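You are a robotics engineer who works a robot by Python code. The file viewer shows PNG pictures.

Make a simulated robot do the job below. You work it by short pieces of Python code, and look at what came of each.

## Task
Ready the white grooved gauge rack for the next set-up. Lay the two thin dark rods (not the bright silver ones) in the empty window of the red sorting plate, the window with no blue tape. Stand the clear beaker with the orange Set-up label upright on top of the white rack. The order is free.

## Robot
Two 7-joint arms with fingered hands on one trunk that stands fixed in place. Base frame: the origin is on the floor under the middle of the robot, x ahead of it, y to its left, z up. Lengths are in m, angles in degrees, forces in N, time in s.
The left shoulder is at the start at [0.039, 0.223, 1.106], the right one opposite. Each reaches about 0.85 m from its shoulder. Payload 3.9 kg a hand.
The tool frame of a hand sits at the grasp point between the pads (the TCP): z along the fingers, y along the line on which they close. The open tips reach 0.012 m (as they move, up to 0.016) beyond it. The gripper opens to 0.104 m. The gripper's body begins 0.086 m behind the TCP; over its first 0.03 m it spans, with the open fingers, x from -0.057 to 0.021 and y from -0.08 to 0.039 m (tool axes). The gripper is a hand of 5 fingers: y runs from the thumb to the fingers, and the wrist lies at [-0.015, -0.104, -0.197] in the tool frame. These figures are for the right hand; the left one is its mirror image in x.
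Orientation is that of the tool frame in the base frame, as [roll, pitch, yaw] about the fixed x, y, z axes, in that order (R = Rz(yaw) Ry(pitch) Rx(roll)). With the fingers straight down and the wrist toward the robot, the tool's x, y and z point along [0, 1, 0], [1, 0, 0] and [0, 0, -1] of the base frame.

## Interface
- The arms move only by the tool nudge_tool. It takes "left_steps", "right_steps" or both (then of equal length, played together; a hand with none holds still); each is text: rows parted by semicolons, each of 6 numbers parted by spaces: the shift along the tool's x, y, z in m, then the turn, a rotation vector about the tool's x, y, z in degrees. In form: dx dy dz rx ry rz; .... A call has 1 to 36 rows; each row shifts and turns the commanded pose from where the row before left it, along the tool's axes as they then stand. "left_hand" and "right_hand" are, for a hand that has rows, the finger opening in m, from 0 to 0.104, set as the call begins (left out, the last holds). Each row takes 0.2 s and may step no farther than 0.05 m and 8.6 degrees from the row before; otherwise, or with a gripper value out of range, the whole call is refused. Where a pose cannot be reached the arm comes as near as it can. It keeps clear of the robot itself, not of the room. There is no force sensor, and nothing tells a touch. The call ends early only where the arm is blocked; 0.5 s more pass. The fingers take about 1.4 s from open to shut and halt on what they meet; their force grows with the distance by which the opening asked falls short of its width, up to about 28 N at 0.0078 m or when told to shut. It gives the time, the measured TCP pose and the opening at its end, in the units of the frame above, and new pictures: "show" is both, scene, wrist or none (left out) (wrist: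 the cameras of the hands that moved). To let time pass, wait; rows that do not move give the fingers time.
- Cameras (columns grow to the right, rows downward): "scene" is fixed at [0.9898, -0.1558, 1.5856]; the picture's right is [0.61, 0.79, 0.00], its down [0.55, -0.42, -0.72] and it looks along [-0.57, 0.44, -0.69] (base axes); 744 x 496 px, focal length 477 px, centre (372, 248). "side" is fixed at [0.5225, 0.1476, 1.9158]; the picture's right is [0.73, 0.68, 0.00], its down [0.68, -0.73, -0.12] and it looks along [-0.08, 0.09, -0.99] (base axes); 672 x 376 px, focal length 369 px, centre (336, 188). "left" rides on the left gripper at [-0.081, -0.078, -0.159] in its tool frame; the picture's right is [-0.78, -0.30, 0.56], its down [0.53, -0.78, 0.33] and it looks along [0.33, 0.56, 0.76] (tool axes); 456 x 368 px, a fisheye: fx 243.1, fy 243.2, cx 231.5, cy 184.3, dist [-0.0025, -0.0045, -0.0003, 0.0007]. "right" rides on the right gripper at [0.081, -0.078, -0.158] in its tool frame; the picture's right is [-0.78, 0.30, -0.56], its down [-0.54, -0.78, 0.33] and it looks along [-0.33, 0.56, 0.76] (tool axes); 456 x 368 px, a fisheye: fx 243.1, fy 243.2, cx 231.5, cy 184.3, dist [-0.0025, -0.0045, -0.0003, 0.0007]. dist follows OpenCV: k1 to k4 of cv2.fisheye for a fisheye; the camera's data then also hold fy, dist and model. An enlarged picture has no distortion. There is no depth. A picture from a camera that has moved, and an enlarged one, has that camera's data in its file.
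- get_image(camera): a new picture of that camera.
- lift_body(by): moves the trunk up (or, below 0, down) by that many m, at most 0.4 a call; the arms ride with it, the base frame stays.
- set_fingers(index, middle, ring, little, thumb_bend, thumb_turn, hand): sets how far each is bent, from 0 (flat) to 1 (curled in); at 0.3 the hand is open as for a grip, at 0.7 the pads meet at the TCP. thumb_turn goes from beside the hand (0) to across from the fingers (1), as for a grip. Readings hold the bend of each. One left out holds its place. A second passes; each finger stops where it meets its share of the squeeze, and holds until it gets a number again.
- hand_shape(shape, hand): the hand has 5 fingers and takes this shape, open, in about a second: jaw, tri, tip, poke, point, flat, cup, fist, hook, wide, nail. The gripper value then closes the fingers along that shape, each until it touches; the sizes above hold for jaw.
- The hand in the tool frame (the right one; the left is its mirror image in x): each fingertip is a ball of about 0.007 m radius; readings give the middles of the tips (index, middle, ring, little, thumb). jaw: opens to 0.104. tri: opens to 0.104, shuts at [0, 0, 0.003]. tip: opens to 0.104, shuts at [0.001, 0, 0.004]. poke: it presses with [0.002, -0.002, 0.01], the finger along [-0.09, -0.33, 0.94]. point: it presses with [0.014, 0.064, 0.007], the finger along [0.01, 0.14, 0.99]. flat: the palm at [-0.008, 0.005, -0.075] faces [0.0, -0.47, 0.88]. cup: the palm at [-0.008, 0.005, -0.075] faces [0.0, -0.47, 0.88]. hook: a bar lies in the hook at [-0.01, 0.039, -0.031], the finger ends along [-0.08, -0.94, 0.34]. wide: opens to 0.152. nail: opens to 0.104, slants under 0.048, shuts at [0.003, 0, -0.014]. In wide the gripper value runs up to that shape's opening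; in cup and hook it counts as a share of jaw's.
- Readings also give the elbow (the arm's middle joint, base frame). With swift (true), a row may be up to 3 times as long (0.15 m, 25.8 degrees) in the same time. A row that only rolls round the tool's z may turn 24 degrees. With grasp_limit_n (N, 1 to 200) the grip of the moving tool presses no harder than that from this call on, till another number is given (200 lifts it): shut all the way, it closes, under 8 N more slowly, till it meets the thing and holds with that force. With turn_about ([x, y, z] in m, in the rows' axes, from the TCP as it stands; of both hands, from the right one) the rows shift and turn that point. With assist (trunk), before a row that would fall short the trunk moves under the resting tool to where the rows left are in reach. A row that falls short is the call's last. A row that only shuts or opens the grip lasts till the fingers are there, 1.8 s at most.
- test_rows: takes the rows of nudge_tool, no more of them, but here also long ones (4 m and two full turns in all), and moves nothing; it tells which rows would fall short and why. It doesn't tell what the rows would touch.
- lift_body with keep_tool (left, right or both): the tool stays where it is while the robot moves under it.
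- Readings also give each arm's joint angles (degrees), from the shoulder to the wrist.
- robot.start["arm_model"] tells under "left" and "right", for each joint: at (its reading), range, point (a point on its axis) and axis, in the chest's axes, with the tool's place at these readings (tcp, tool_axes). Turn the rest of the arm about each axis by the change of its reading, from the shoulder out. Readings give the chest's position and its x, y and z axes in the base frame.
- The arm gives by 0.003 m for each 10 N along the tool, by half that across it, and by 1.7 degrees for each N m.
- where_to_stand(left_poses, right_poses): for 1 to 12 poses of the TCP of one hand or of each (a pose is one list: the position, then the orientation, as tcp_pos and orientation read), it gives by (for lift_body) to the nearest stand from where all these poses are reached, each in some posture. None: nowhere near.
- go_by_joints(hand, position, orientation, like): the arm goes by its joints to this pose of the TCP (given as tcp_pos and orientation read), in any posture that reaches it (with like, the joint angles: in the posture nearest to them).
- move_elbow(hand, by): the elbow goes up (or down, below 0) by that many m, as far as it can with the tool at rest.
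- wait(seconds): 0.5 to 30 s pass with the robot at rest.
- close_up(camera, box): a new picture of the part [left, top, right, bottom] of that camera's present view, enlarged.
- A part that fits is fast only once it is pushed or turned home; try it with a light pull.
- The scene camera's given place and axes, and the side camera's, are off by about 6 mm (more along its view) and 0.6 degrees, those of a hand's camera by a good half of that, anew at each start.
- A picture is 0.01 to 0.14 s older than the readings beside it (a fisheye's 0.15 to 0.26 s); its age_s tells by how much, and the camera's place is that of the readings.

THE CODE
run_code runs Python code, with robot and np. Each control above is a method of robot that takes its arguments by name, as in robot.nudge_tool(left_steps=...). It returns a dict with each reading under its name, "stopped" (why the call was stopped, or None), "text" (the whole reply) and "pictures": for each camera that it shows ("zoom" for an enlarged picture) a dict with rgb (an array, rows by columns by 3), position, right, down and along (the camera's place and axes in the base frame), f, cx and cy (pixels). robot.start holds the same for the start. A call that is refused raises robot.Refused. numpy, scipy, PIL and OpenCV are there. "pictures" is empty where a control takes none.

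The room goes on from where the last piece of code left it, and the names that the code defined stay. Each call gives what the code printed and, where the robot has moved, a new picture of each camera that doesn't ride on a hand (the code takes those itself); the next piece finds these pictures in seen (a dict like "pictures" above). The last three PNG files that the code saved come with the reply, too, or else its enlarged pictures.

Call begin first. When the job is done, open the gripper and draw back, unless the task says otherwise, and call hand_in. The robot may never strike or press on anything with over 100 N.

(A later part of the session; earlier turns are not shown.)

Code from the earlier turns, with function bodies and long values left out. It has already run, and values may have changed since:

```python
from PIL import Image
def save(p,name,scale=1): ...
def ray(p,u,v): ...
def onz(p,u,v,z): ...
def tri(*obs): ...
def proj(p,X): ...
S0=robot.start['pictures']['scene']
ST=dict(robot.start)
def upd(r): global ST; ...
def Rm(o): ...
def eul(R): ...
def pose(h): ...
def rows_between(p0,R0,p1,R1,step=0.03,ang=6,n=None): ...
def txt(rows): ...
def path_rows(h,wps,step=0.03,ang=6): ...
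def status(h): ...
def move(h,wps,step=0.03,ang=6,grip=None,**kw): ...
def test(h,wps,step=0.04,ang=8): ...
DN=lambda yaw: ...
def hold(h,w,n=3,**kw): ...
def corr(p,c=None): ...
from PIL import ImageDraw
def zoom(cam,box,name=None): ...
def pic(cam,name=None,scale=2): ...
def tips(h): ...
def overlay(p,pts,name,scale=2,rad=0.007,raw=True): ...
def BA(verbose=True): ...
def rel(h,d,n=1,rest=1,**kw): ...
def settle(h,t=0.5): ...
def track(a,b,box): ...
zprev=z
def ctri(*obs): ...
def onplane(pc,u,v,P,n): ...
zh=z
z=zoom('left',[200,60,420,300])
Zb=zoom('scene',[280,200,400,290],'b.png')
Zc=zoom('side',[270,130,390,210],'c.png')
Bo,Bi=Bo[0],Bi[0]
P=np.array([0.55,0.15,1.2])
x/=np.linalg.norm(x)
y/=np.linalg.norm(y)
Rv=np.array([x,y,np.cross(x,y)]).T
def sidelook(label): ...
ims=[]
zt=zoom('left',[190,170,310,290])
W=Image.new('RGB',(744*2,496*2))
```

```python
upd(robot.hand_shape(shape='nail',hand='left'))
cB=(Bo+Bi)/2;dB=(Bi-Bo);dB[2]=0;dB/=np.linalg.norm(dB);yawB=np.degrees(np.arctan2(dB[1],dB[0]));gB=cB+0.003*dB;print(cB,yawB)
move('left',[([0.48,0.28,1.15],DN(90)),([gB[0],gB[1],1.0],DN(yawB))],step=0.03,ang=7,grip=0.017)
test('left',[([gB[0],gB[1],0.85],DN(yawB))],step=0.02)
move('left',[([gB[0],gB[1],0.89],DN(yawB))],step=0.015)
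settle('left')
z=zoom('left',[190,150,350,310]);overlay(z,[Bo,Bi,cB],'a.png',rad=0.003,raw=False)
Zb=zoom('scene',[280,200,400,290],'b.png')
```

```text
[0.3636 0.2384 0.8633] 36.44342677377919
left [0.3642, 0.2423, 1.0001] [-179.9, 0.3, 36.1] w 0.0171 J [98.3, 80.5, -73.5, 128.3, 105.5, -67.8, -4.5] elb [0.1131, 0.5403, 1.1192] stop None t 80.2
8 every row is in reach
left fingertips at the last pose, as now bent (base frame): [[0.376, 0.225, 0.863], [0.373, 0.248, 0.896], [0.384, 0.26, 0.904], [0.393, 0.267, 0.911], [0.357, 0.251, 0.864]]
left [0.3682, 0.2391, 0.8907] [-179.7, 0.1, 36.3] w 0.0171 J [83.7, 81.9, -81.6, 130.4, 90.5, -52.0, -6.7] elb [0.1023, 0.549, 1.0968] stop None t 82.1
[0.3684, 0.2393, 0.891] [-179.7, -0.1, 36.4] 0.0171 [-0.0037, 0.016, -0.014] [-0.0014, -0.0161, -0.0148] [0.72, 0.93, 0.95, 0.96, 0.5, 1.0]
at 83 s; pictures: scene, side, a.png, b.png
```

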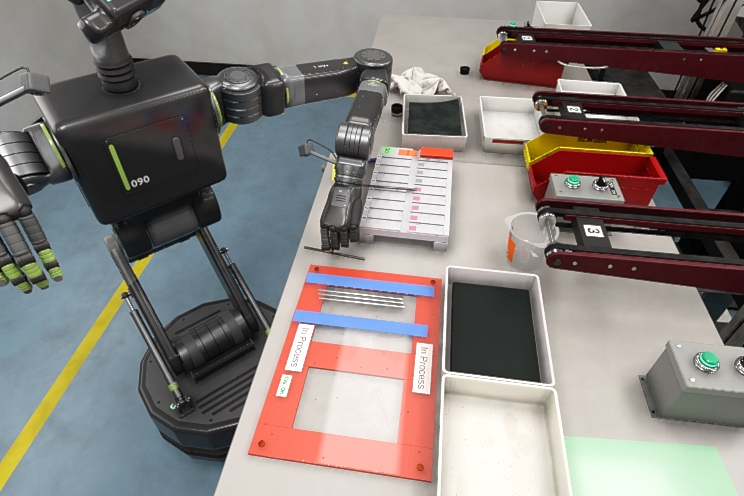

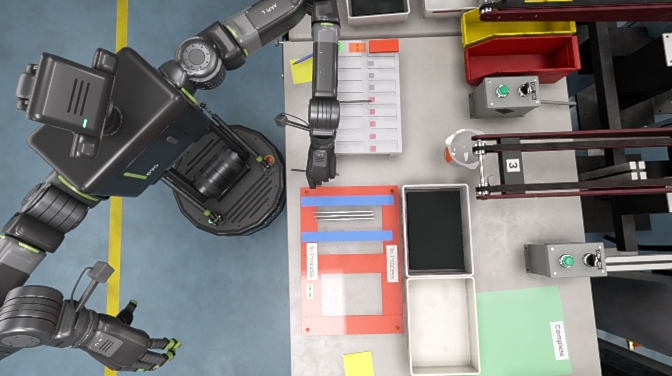

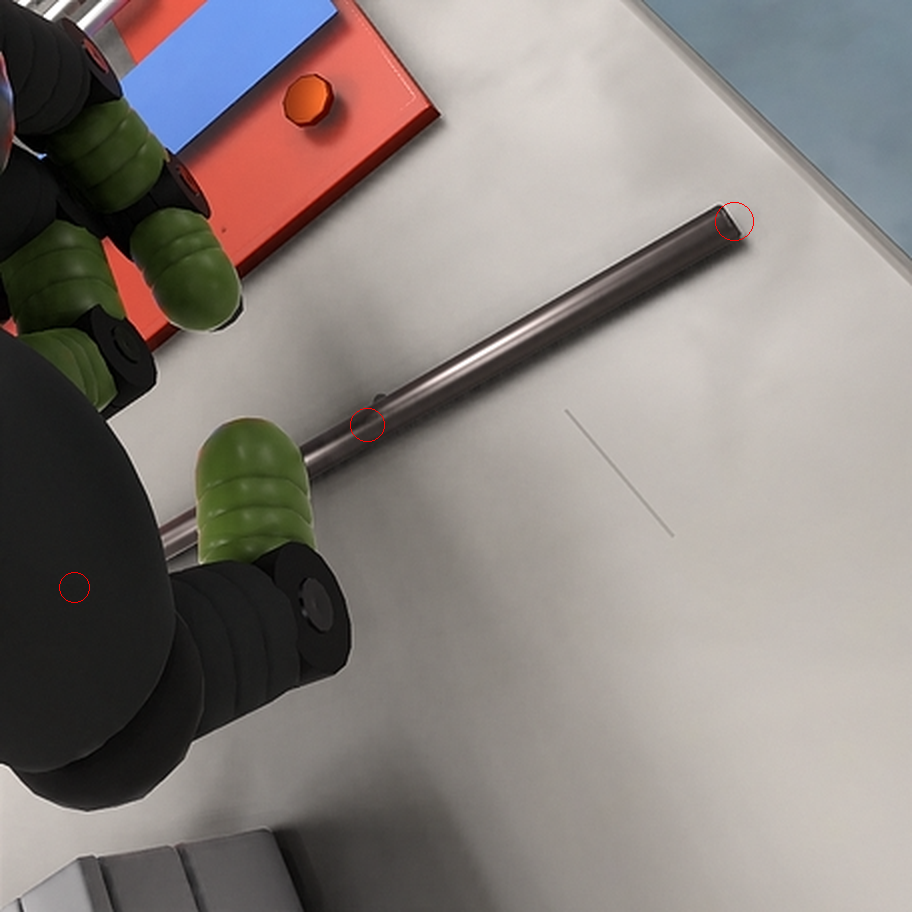

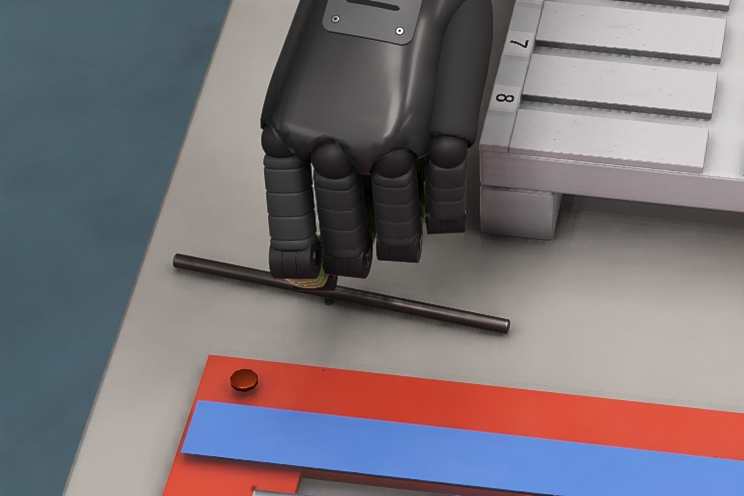

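```python
def goto(h,q,n=2,**kw):
    p,R=pose(h);r=rel(h,np.array(q)-p,n,1,**kw);return r
g=gB+0.0005*dB
goto('left',[g[0],g[1],0.866],3);settle('left')
goto('left',[g[0],g[1],0.859],2);settle('left')
z0=zoom('left',[190,150,350,310]);overlay(z0,[Bo,Bi,cB],'a.png',rad=0.003,raw=False)
for i in range(3):
    rel('left',[0,0,-0.002],1,1);settle('left')
z=zoom('left',[190,150,350,310]);overlay(z,[Bo,Bi,cB],'b.png',rad=0.003,raw=False)
```

```text
[0.3668, 0.2424, 0.864] [-179.6, 0.0, 36.8] 0.0171 [-0.0037, 0.016, -0.014] [-0.0014, -0.0161, -0.0148] [0.72, 0.93, 0.95, 0.96, 0.5, 1.0] None
[0.3666, 0.2423, 0.8643] [-179.6, -0.1, 36.7] 0.0171 [-0.0037, 0.016, -0.014] [-0.0014, -0.0161, -0.0148] [0.72, 0.93, 0.95, 0.96, 0.5, 1.0]
[0.3657, 0.2386, 0.8594] [-179.6, -0.1, 36.7] 0.0171 [-0.0037, 0.016, -0.014] [-0.0014, -0.0161, -0.0148] [0.72, 0.93, 0.95, 0.96, 0.5, 1.0] None
[0.3656, 0.2386, 0.8594] [-179.6, -0.1, 36.7] 0.0171 [-0.0037, 0.016, -0.014] [-0.0014, -0.0161, -0.0148] [0.72, 0.93, 0.95, 0.96, 0.5, 1.0]
[0.3671, 0.2388, 0.8575] [-179.6, -0.1, 36.8] 0.0171 [-0.0037, 0.016, -0.014] [-0.0014, -0.0161, -0.0148] [0.72, 0.93, 0.95, 0.96, 0.5, 1.0] None
[0.367, 0.2386, 0.8575] [-179.6, -0.1, 36.8] 0.0171 [-0.0037, 0.016, -0.014] [-0.0014, -0.0161, -0.0148] [0.72, 0.93, 0.95, 0.96, 0.5, 1.0]
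[0.3666, 0.2401, 0.8566] [-179.6, -0.1, 36.7] 0.0171 [-0.0037, 0.016, -0.014] [-0.0014, -0.0161, -0.0148] [0.72, 0.93, 0.95, 0.96, 0.5, 1.0] None
[0.3665, 0.2401, 0.8566] [-179.6, -0.1, 36.7] 0.0171 [-0.0037, 0.016, -0.014] [-0.0014, -0.0161, -0.0148] [0.72, 0.93, 0.95, 0.96, 0.5, 1.0]
[0.3658, 0.2393, 0.8528] [-179.6, -0.1, 36.8] 0.0171 [-0.0037, 0.016, -0.014] [-0.0014, -0.0161, -0.0148] [0.72, 0.93, 0.95, 0.96, 0.5, 1.0] None
[0.3657, 0.2392, 0.8528] [-179.6, -0.1, 36.8] 0.0171 [-0.0037, 0.016, -0.014] [-0.0014, -0.0161, -0.0148] [0.72, 0.93, 0.95, 0.96, 0.5, 1.0]
at 88 s; pictures: scene, side, a.png, b.png
```

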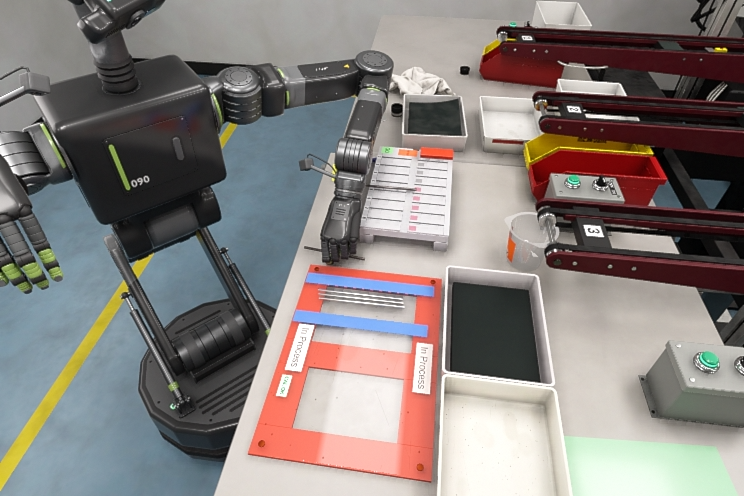

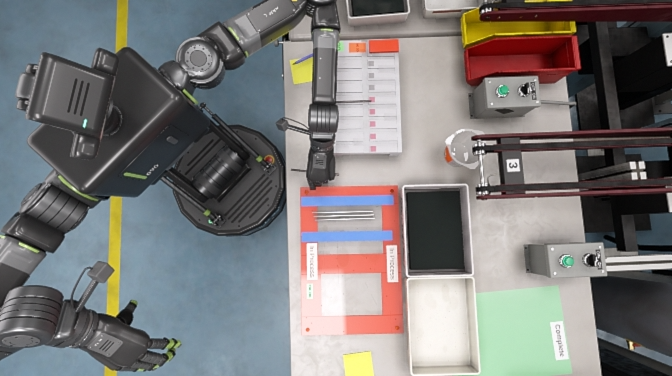

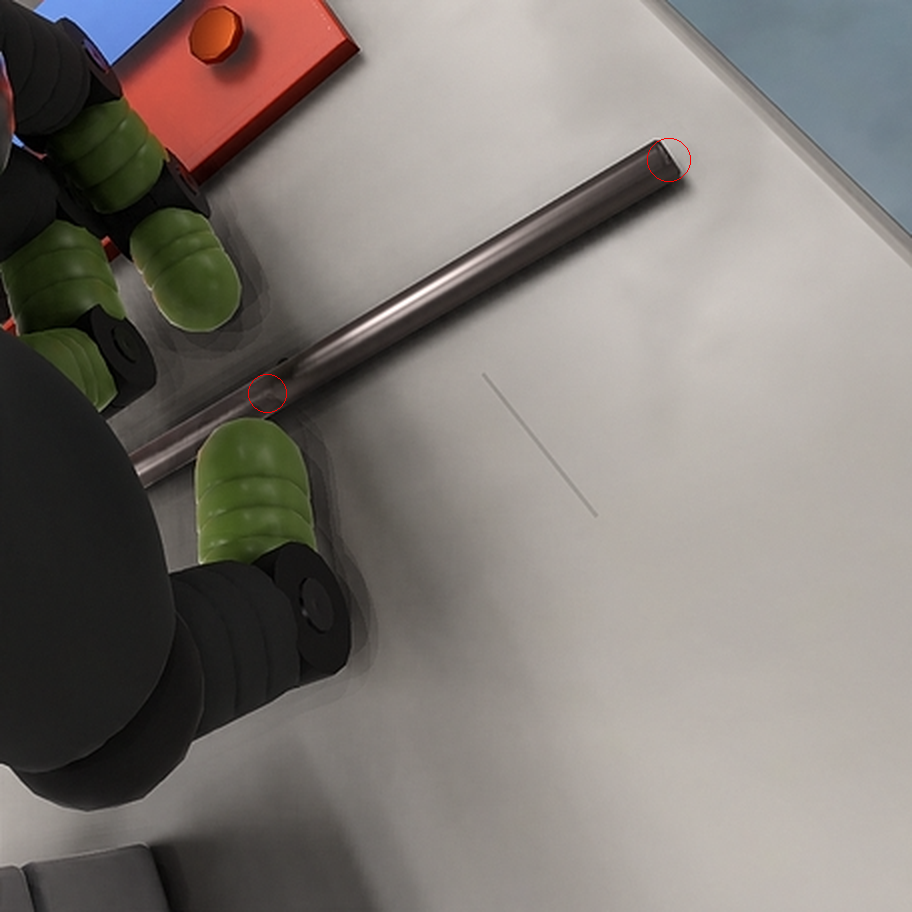

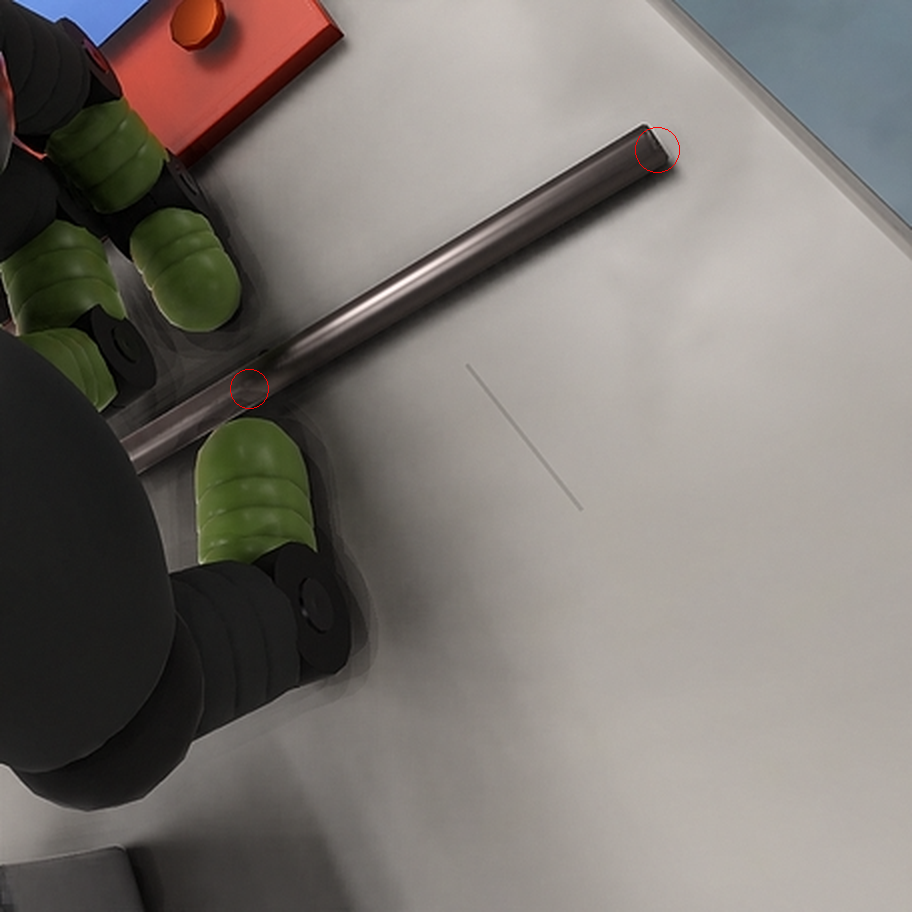

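```python
z0=z
for i in range(2):
    rel('left',[0,0,-0.0015],1,1);settle('left')
    z=zoom('left',[190,150,350,310])
    print('   end',track(z0,z,(300,50,350,100)),'scratch',track(z0,z,(225,175,300,262)),'index',track(z0,z,(65,105,120,165)),'thumb',track(z0,z,(100,210,155,275)))
save(z,'a.png',2)
```

```text
[0.3667, 0.2385, 0.853] [-179.9, 0.0, 36.8] 0.017 [-0.0037, 0.016, -0.014] [-0.0014, -0.0161, -0.0148] [0.73, 0.93, 0.95, 0.96, 0.5, 1.0] None
[0.3668, 0.2384, 0.8529] [-179.9, 0.0, 36.8] 0.0179 [-0.0029, 0.0156, -0.0138] [-0.0033, -0.017, -0.0146] [0.73, 0.93, 0.95, 0.96, 0.5, 1.0]
   end [0.8 2.8 1. ] scratch [0.01 3.97 0.99] index [-0.05  0.92  0.97] thumb [-0.09  0.05  0.95]
[0.3666, 0.2382, 0.8542] [180.0, 0.0, 36.8] 0.0169 [-0.0029, 0.0156, -0.0138] [-0.0033, -0.017, -0.0146] [0.73, 0.93, 0.95, 0.96, 0.5, 1.0] None
[0.3665, 0.2383, 0.8542] [179.9, 0.0, 36.7] 0.017 [-0.0029, 0.0156, -0.0138] [-0.0033, -0.017, -0.0146] [0.73, 0.93, 0.95, 0.96, 0.5, 1.0]
   end [1.54 4.93 0.99] scratch [-1.03  4.06  0.99] index [0.75 3.15 0.95] thumb [3.56 1.76 0.91]
at 91 s; pictures: scene, side, a.png
```

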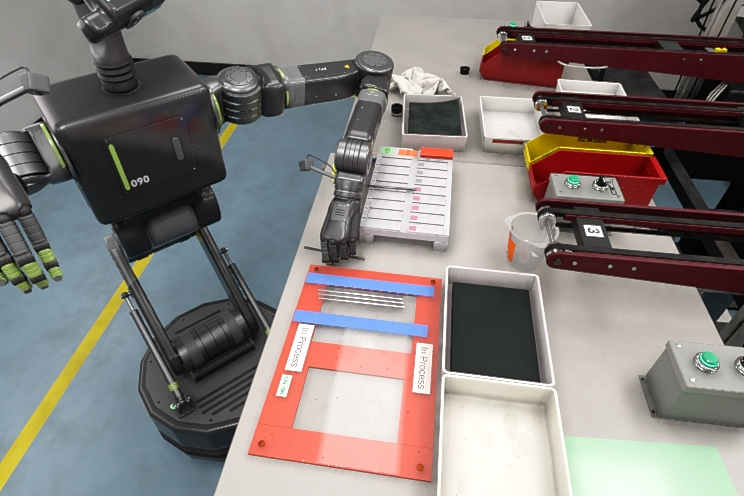

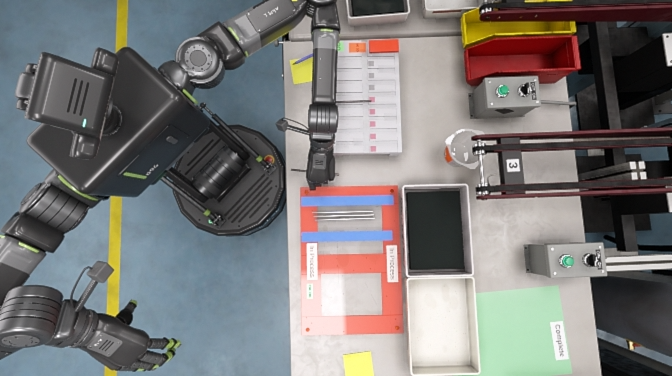

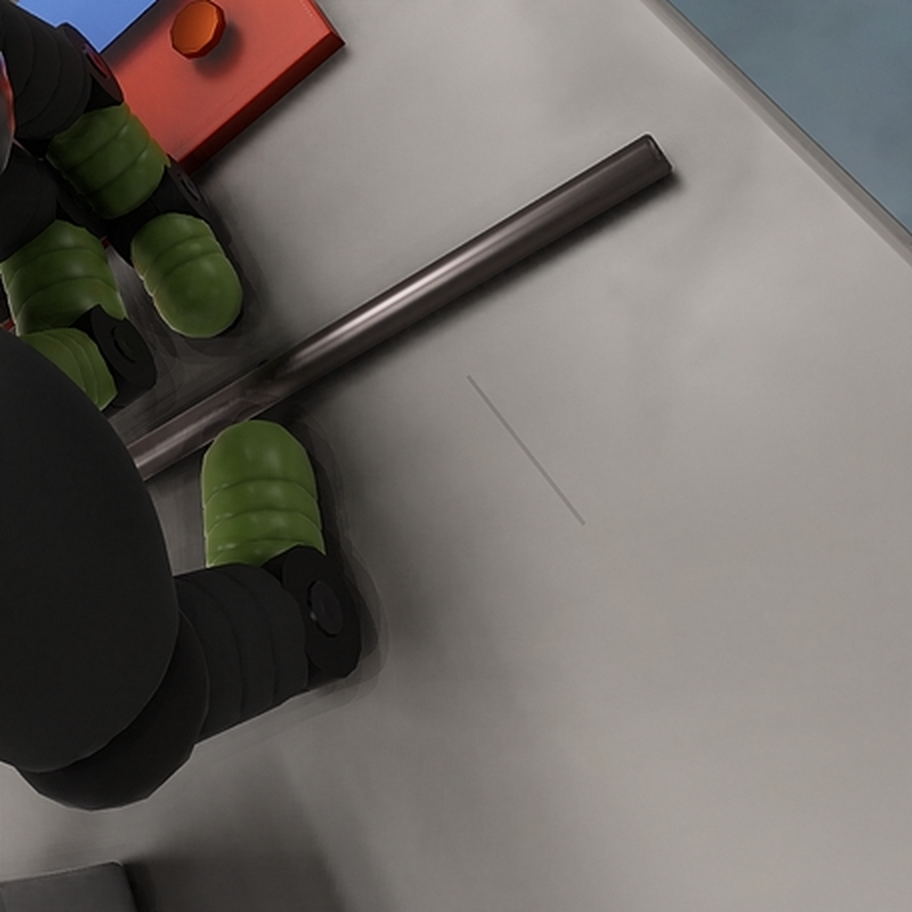

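```python
hold('left',0.0,3,grasp_limit_n=5);settle('left',1.0)
z=zoom('left',[190,150,350,310]);save(z,'a.png',2)
zz=zoom('left',[205,190,265,250]);save(zz,'b.png',2)
```

```text
left [0.369, 0.2383, 0.8536] [-180.0, 0.0, 36.8] w 0.0028 J [78.7, 81.3, -84.3, 129.8, 84.4, -46.3, -5.8] elb [0.1066, 0.5445, 1.0893] stop None t 92.2
[[-0.0056, 0.0058, -0.0137], [0.009, -0.004, -0.0509], [0.0257, -0.0076, -0.0591], [0.036, -0.0083, -0.0649], [-0.0023, -0.0104, -0.016]] [0.76, 0.95, 0.98, 0.99, 0.5, 1.0]
[0.3671, 0.2372, 0.8528] [-180.0, 0.0, 36.7] 0.0026 [-0.004, 0.0063, -0.0147] [-0.0023, -0.0104, -0.016] [0.76, 0.99, 1.0, 1.0, 0.5, 1.0]
at 93 s; pictures: scene, side, a.png, b.png
```

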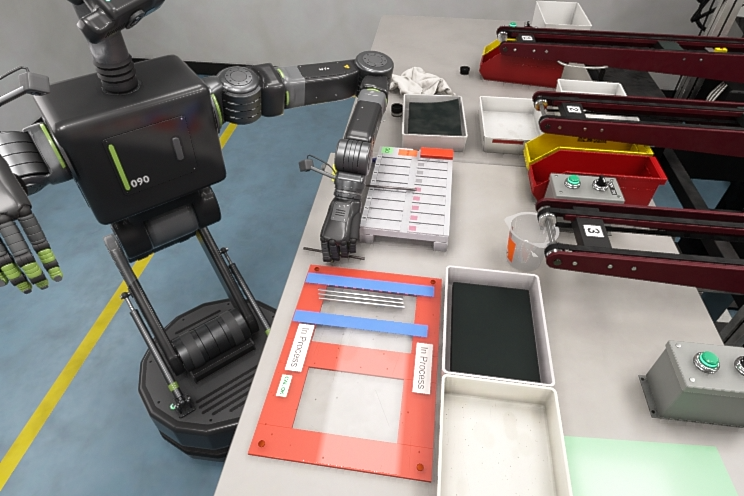

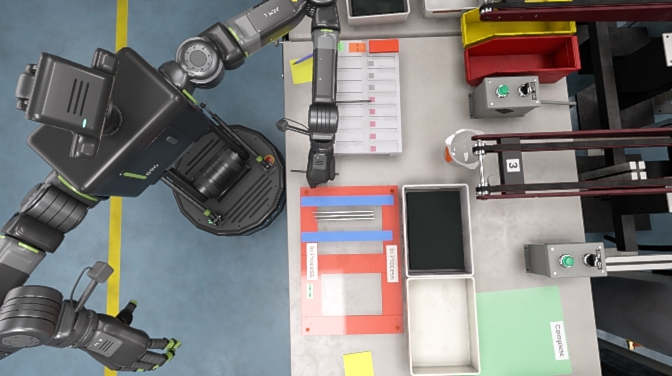

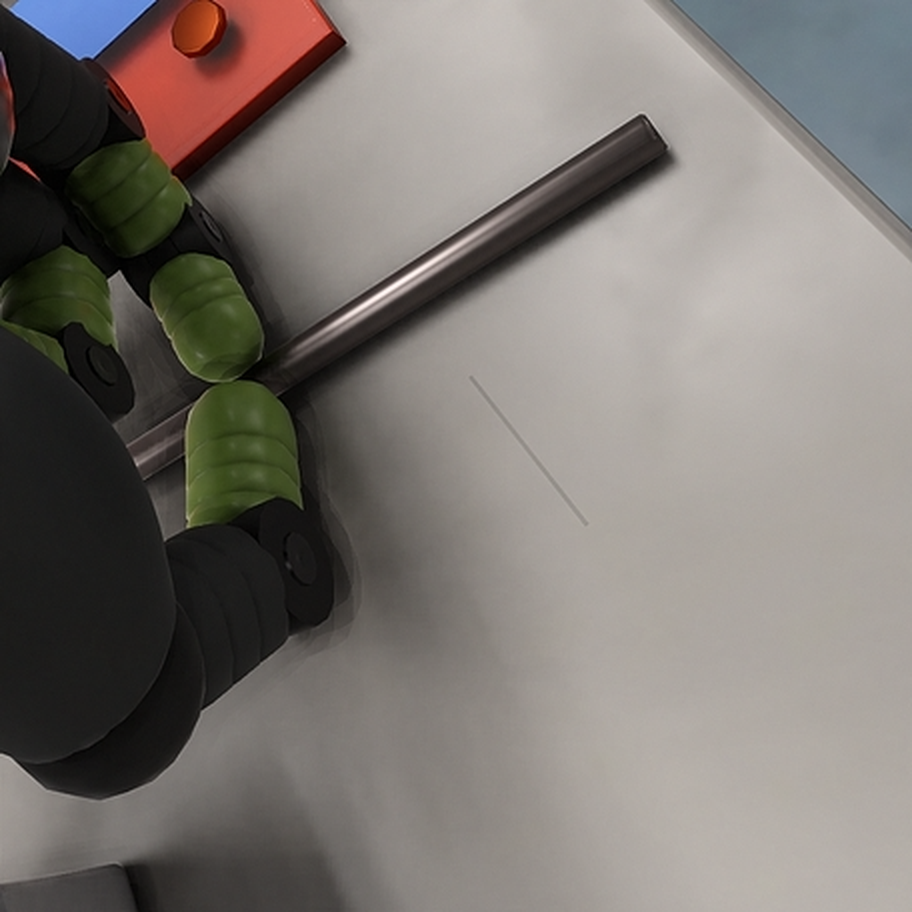

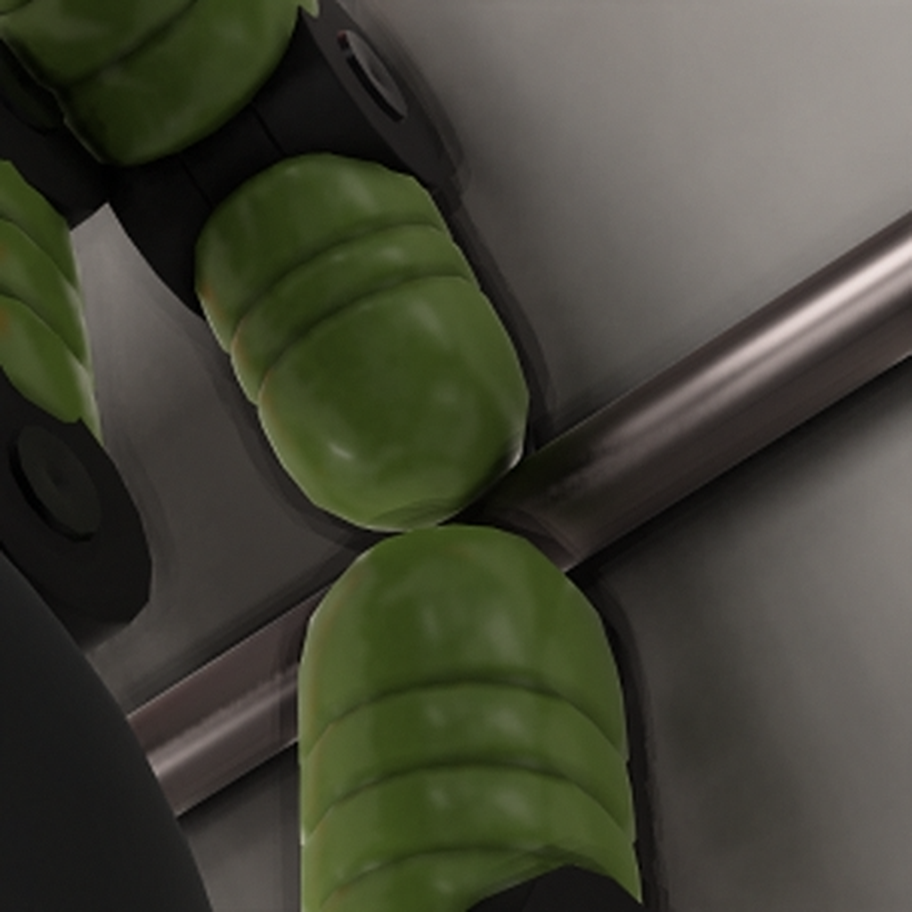

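```python
z0=z
def chk(ref,h='left'):
    z=zoom('left',[190,150,350,310])
    print('   end',track(ref,z,(295,45,345,95)),'mid',track(ref,z,(150,140,215,200)),'index',track(ref,z,(78,130,132,188)),'thumb',track(ref,z,(95,195,150,255)));return z
hold('left',0.0,3,grasp_limit_n=10);settle('left',1.0);z=chk(z0)
rel('left',[0,0,0.002],1,1);settle('left');z=chk(z0)
save(z,'a.png',2)
zz=zoom('left',[205,190,265,250]);save(zz,'b.png',2)
```

```text
left [0.3671, 0.237, 0.853] [-180.0, 0.0, 36.8] w 0.0019 J [78.7, 81.3, -84.3, 129.9, 84.4, -46.3, -5.8] elb [0.1066, 0.5445, 1.0893] stop None t 94.0
[[-0.004, 0.0063, -0.0147], [0.0078, -0.0021, -0.0581], [0.0253, -0.0051, -0.0649], [0.0366, -0.0061, -0.0706], [-0.0034, -0.0097, -0.0153]] [0.76, 1.0, 1.0, 1.0, 0.5, 1.0]
[0.3672, 0.237, 0.853] [-180.0, 0.0, 36.8] 0.0019 [-0.004, 0.0063, -0.0147] [-0.0034, -0.0097, -0.0153] [0.76, 1.0, 1.0, 1.0, 0.5, 1.0]
   end [0.64 1.01 0.99] mid [-0.14  0.92  1.  ] index [0.06 0.22 0.95] thumb [-0.13 -0.11  0.98]
[0.3674, 0.2381, 0.8531] [-179.8, 0.0, 36.7] 0.0016 [-0.004, 0.0063, -0.0147] [-0.0034, -0.0097, -0.0153] [0.76, 1.0, 1.0, 1.0, 0.5, 1.0] None
[0.3674, 0.2384, 0.8531] [-179.8, 0.0, 36.8] 0.0016 [-0.004, 0.0063, -0.0147] [-0.0034, -0.0097, -0.0153] [0.76, 1.0, 1.0, 1.0, 0.5, 1.0]
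   end [1.31 2.62 0.99] mid [1.07 1.05 1.  ] index [0.85 1.2  0.97] thumb [-0.11 -0.05  0.98]
at 96 s; pictures: scene, side, a.png, b.png
```

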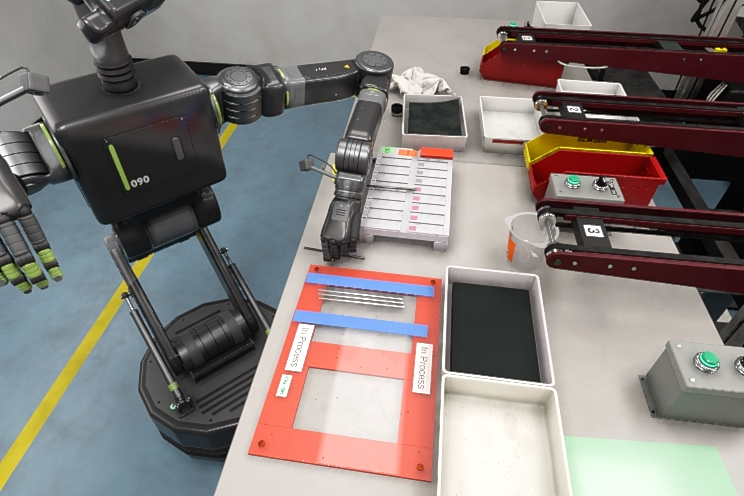

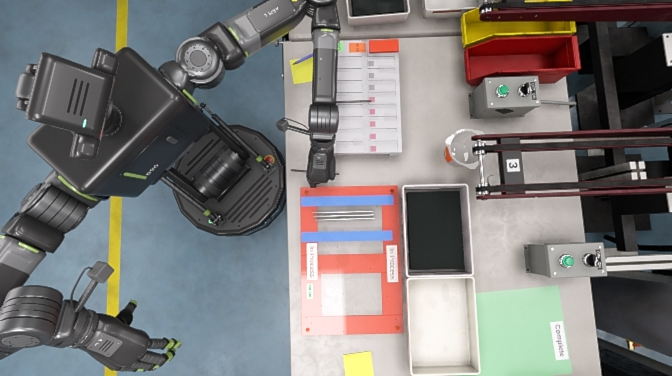

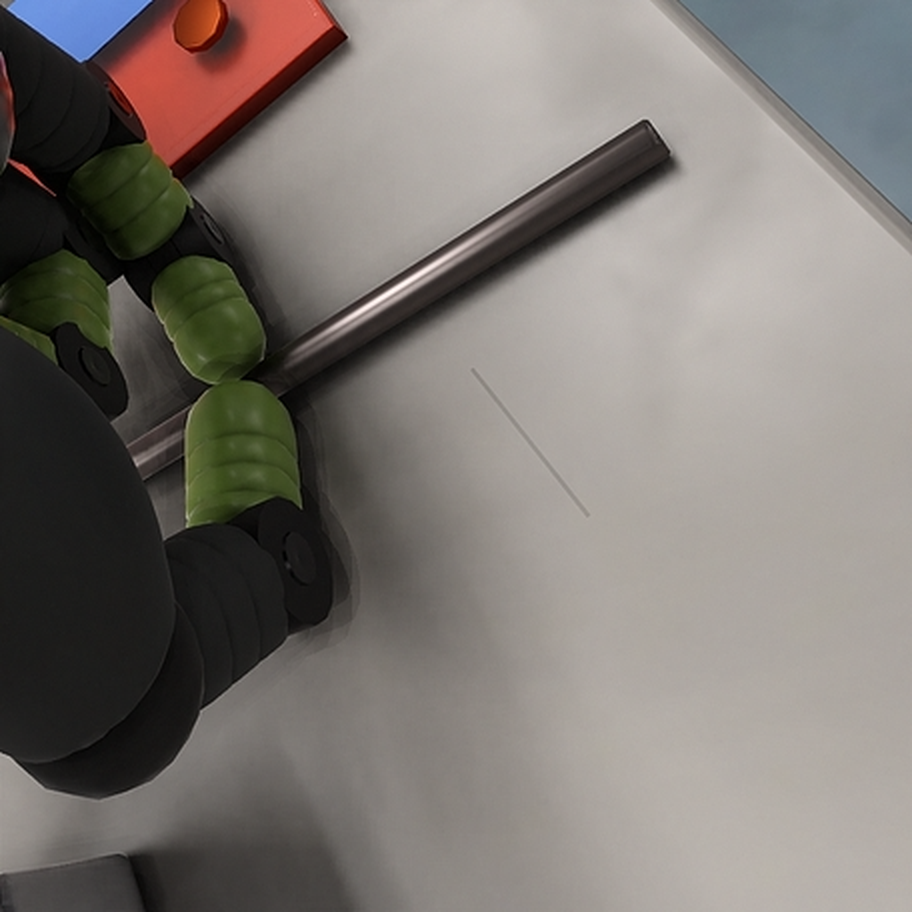

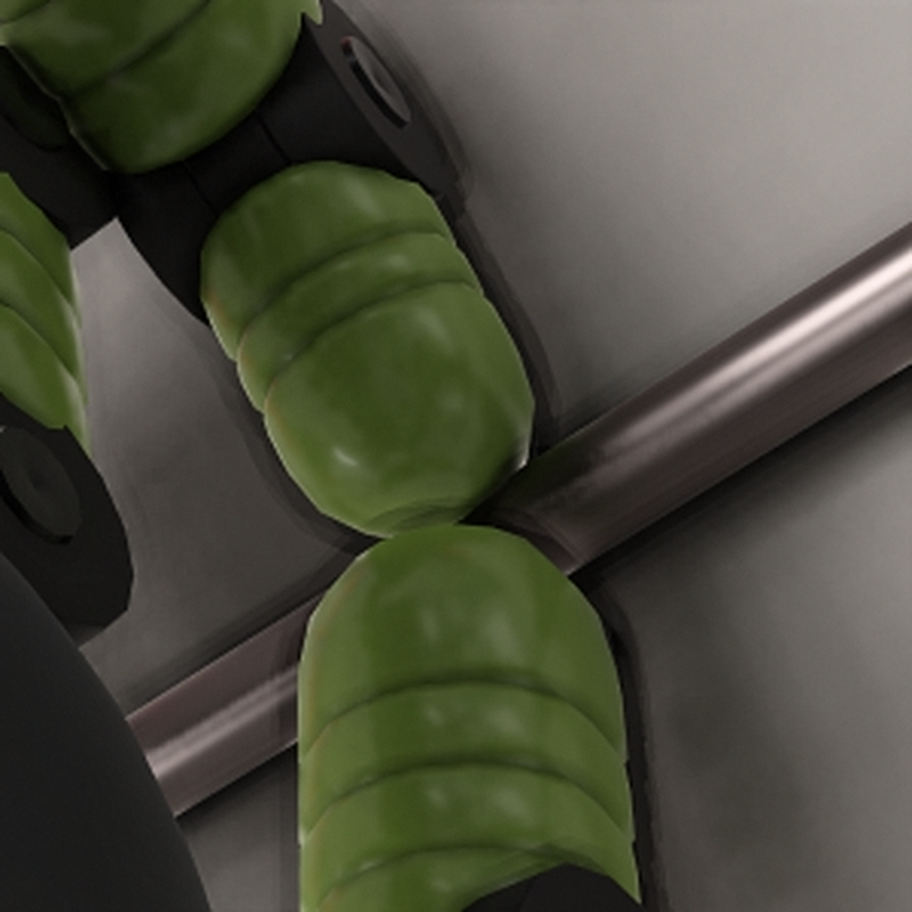

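```python
rel('left',[0,0,0.008],1,1);settle('left');z1_=chk(z0)
z0=z1_
settle('left',3.0);z=chk(z0)
for k in range(2):
    r=upd(robot.nudge_tool(left_steps=txt([[0,0.006,0,0,0,0],[0,-0.012,0,0,0,0],[0,0.012,0,0,0,0],[0,-0.012,0,0,0,0],[0,0.006,0,0,0,0],[0]*6])));settle('left');z=chk(z0)
save(z,'a.png',2)
Zb=zoom('scene',[280,200,400,290],'b.png');Zc=zoom('side',[270,130,390,210],'c.png')
```

```text
[0.3658, 0.2392, 0.8608] [-179.8, -0.1, 36.8] 0.0 [-0.0071, 0.0048, -0.014] [-0.0034, -0.0097, -0.0153] [0.76, 1.0, 1.0, 1.0, 0.5, 1.0] None
[0.3659, 0.2392, 0.8607] [-179.8, -0.1, 36.8] 0.0 [-0.0067, 0.0034, -0.0142] [-0.0034, -0.0097, -0.0153] [0.76, 1.0, 1.0, 1.0, 0.5, 1.0]
   end [27.2  45.34  0.84] mid [ -31.29 -123.19    0.69] index [14.24 -0.07  0.48] thumb [1.09 0.01 0.88]
[0.3659, 0.2391, 0.8605] [-179.8, -0.1, 36.7] 0.0 [-0.0074, 0.0043, -0.0134] [-0.0032, -0.0108, -0.0149] [0.76, 1.0, 1.0, 1.0, 0.5, 1.0]
   end [ 1.57 94.71  0.89] mid [-7.89 -5.94  0.89] index [-5.92  4.72  0.88] thumb [ 3.03 -2.46  0.91]
[0.3671, 0.2388, 0.8598] [-179.7, -0.1, 36.8] 0.0 [-0.0074, 0.0043, -0.0134] [-0.0032, -0.0108, -0.0149] [0.76, 1.0, 1.0, 1.0, 0.5, 1.0]
   end [ 2.57 96.67  0.89] mid [-7.91 -5.96  0.89] index [-5.91  4.77  0.89] thumb [ 3.3  -2.51  0.91]
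[0.3661, 0.2392, 0.8611] [-179.8, -0.1, 36.8] 0.0 [-0.0074, 0.0043, -0.0134] [-0.0032, -0.0108, -0.0149] [0.76, 1.0, 1.0, 1.0, 0.5, 1.0]
   end [ 1.12 97.98  0.89] mid [-7.91 -5.96  0.89] index [-5.9   4.77  0.89] thumb [ 3.09 -2.49  0.91]
at 104 s; pictures: scene, side, a.png, b.png, c.png
```

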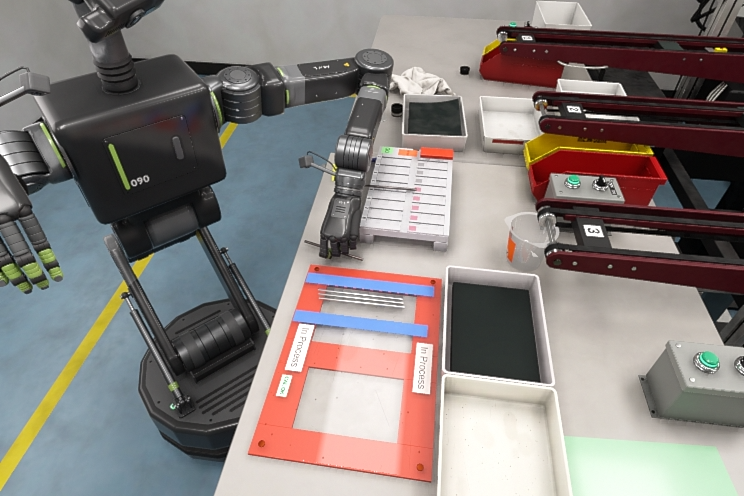

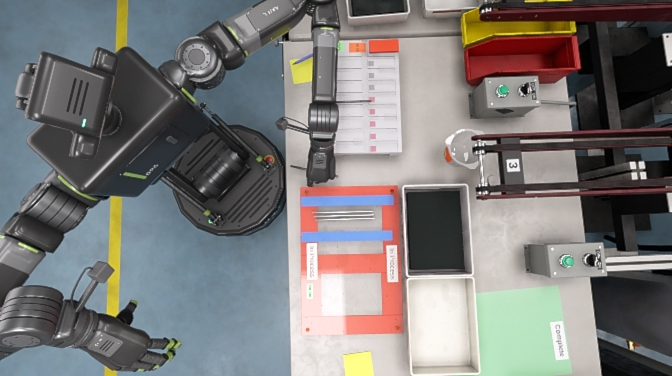

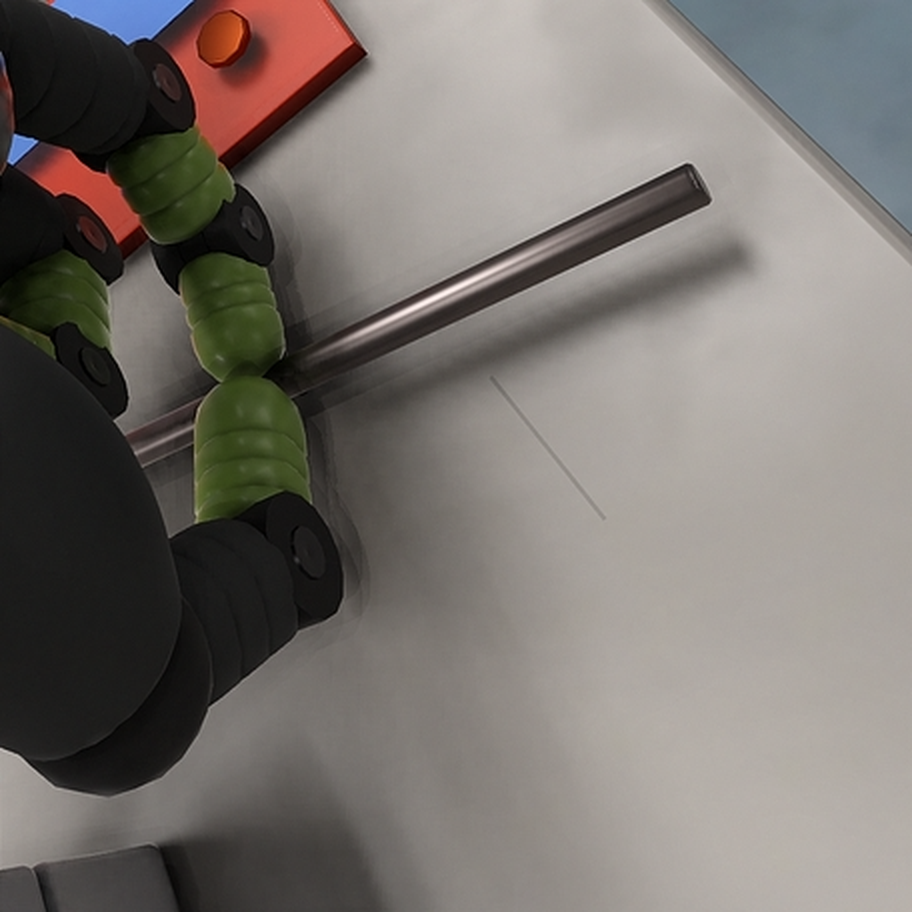

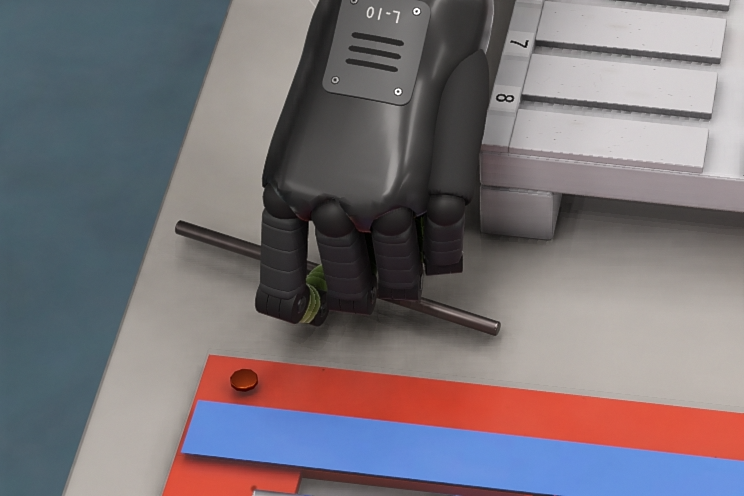

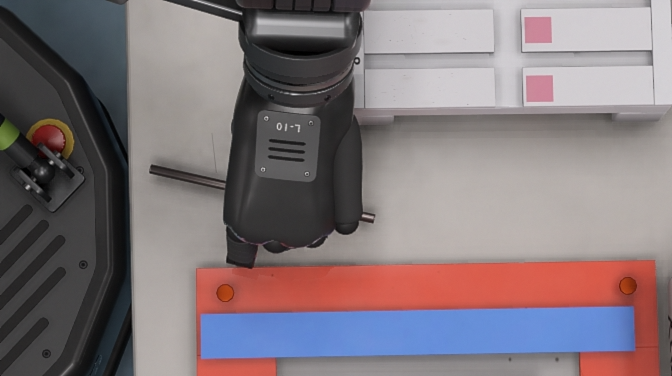

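```python
save(z1_,'a.png',2)
z0=z
def chk(ref):
    z=zoom('left',[190,150,350,310])
    print('   end',track(ref,z,(315,75,360,112)),'index',track(ref,z,(88,128,140,186)),'thumb',track(ref,z,(100,195,152,250)));return z
settle('left',5.0);z=chk(z0)
for k in range(2):
    r=upd(robot.nudge_tool(left_steps=txt([[0,0.006,0,0,0,0],[0,-0.012,0,0,0,0],[0,0.012,0,0,0,0],[0,-0.012,0,0,0,0],[0,0.006,0,0,0,0],[0]*6])));settle('left');z=chk(z0)
print(ctri((Zb,178,228),(Zc,151,168),(z,699/2,184/2)),ctri((Zb,497,328),(Zc,375,219)))
zz=zoom('left',[205,190,265,250]);save(zz,'b.png',2)
```

```text
[0.3661, 0.2392, 0.8611] [-179.7, -0.1, 36.8] 0.0 [-0.0074, 0.0043, -0.0134] [-0.0032, -0.0108, -0.0149] [0.76, 1.0, 1.0, 1.0, 0.5, 1.0]
   end [ 0.   -0.01  1.  ] index [-0.02 -0.    1.  ] thumb [0.01 0.01 1.  ]
[0.3664, 0.2388, 0.8597] [-179.8, -0.1, 36.7] 0.0 [-0.0074, 0.0043, -0.0134] [-0.0032, -0.0108, -0.0149] [0.76, 1.0, 1.0, 1.0, 0.5, 1.0]
   end [-0.05 -0.05  1.  ] index [-0.01 -0.01  1.  ] thumb [0.04 0.03 0.99]
[0.3663, 0.2366, 0.8611] [-179.7, -0.1, 36.7] 0.0 [-0.0074, 0.0043, -0.0134] [-0.0032, -0.0108, -0.0149] [0.76, 1.0, 1.0, 1.0, 0.5, 1.0]
   end [-0.09 -0.09  1.  ] index [-0.   -0.02  0.99] thumb [0.06 0.01 0.99]
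(array([0.3007, 0.2032, 0.8728]), [0.0006, 0.001, 0.0005]) (array([0.4212, 0.2736, 0.8674]), [0.0005, 0.0005])
at 113 s; pictures: scene, side, a.png, b.png
```

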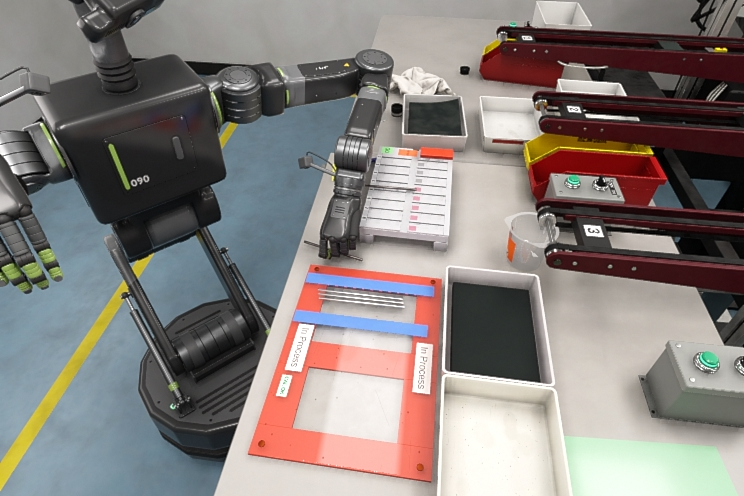

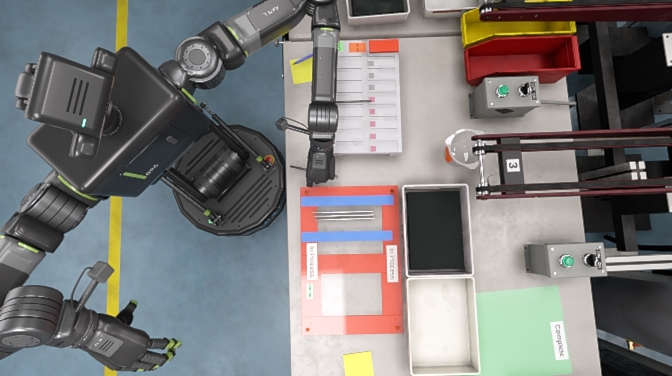

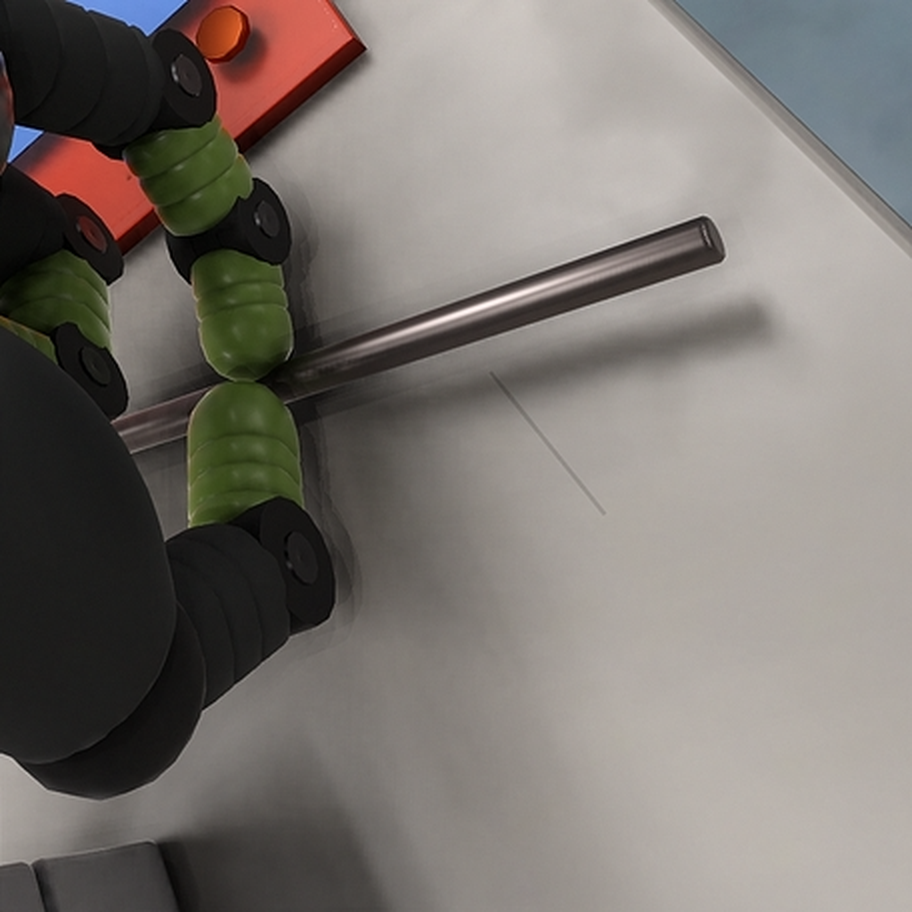

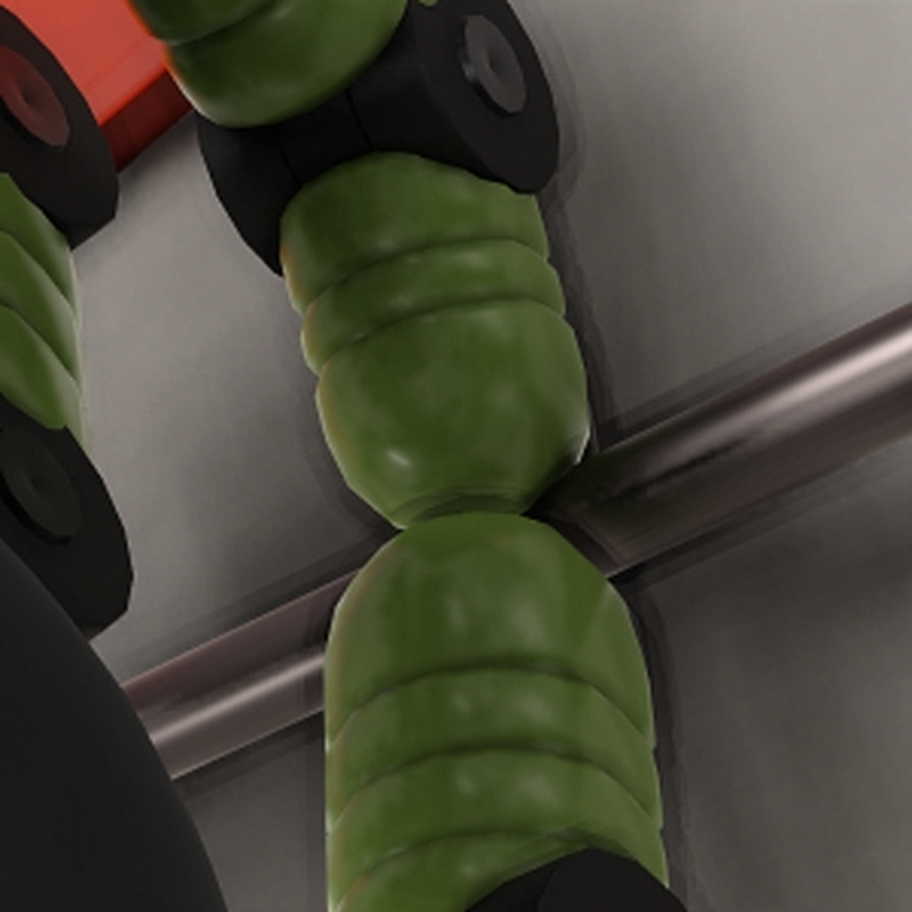

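```python
p,R=pose('left')
eo_t=R.T@(np.array([0.3007,0.2032,0.8728])-np.array([0.3661,0.2392,0.8607]));ei_t=R.T@(np.array([0.4212,0.2736,0.8674])-np.array([0.3661,0.2392,0.8607]));print(eo_t,ei_t)
def chk(ref):
    z=zoom('left',[190,150,350,310])
    a=track(ref,z,(315,75,360,112));print('   end',a,'index',track(ref,z,(92,135,135,180)),'thumb',track(ref,z,(104,200,148,250)),'w',ST['left_width'],ST['left_bend']);return z
rel('left',[0,0,0.018],3,1);settle('left');z=chk(z0)
p,R=pose('left')
move('left',[([0.385,0.235,0.879],DN(49.8))],step=0.006,ang=2);settle('left');z=chk(z0)
save(z,'a.png',2)
Zb=zoom('scene',[280,200,430,320],'b.png')
```

```text
[-0.0739294  -0.01028465 -0.01217537] [ 0.06474774  0.0053135  -0.00661492]
[0.3664, 0.2391, 0.8781] [-179.8, -0.1, 36.7] 0.0 [-0.0074, 0.0043, -0.0134] [-0.0032, -0.0108, -0.0149] [0.76, 1.0, 1.0, 1.0, 0.5, 1.0] None
[0.3665, 0.2393, 0.8778] [-179.8, -0.1, 36.8] 0.0 [-0.0074, 0.0043, -0.0134] [-0.0032, -0.0108, -0.0149] [0.76, 1.0, 1.0, 1.0, 0.5, 1.0]
   end [-0.2  -0.2   0.98] index [-1.53  0.3   0.81] thumb [-0.27  0.    0.91] w 0.0 [0.76, 1.0, 1.0, 1.0, 0.5, 1.0]
left [0.3844, 0.2344, 0.8787] [179.9, 0.0, 49.6] w 0.0 J [83.0, 79.4, -83.4, 132.1, 74.8, -51.2, 15.9] elb [0.116, 0.5399, 1.0952] stop None t 116.6
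[0.3843, 0.2343, 0.8786] [179.9, 0.0, 49.6] 0.0 [-0.0074, 0.0043, -0.0134] [-0.0032, -0.0108, -0.0149] [0.76, 1.0, 1.0, 1.0, 0.5, 1.0]
   end [-0.18 -0.2   0.98] index [-38.88 -65.42   0.72] thumb [-0.04  0.14  0.8 ] w 0.0 [0.76, 1.0, 1.0, 1.0, 0.5, 1.0]
at 117 s; pictures: scene, side, a.png, b.png
```

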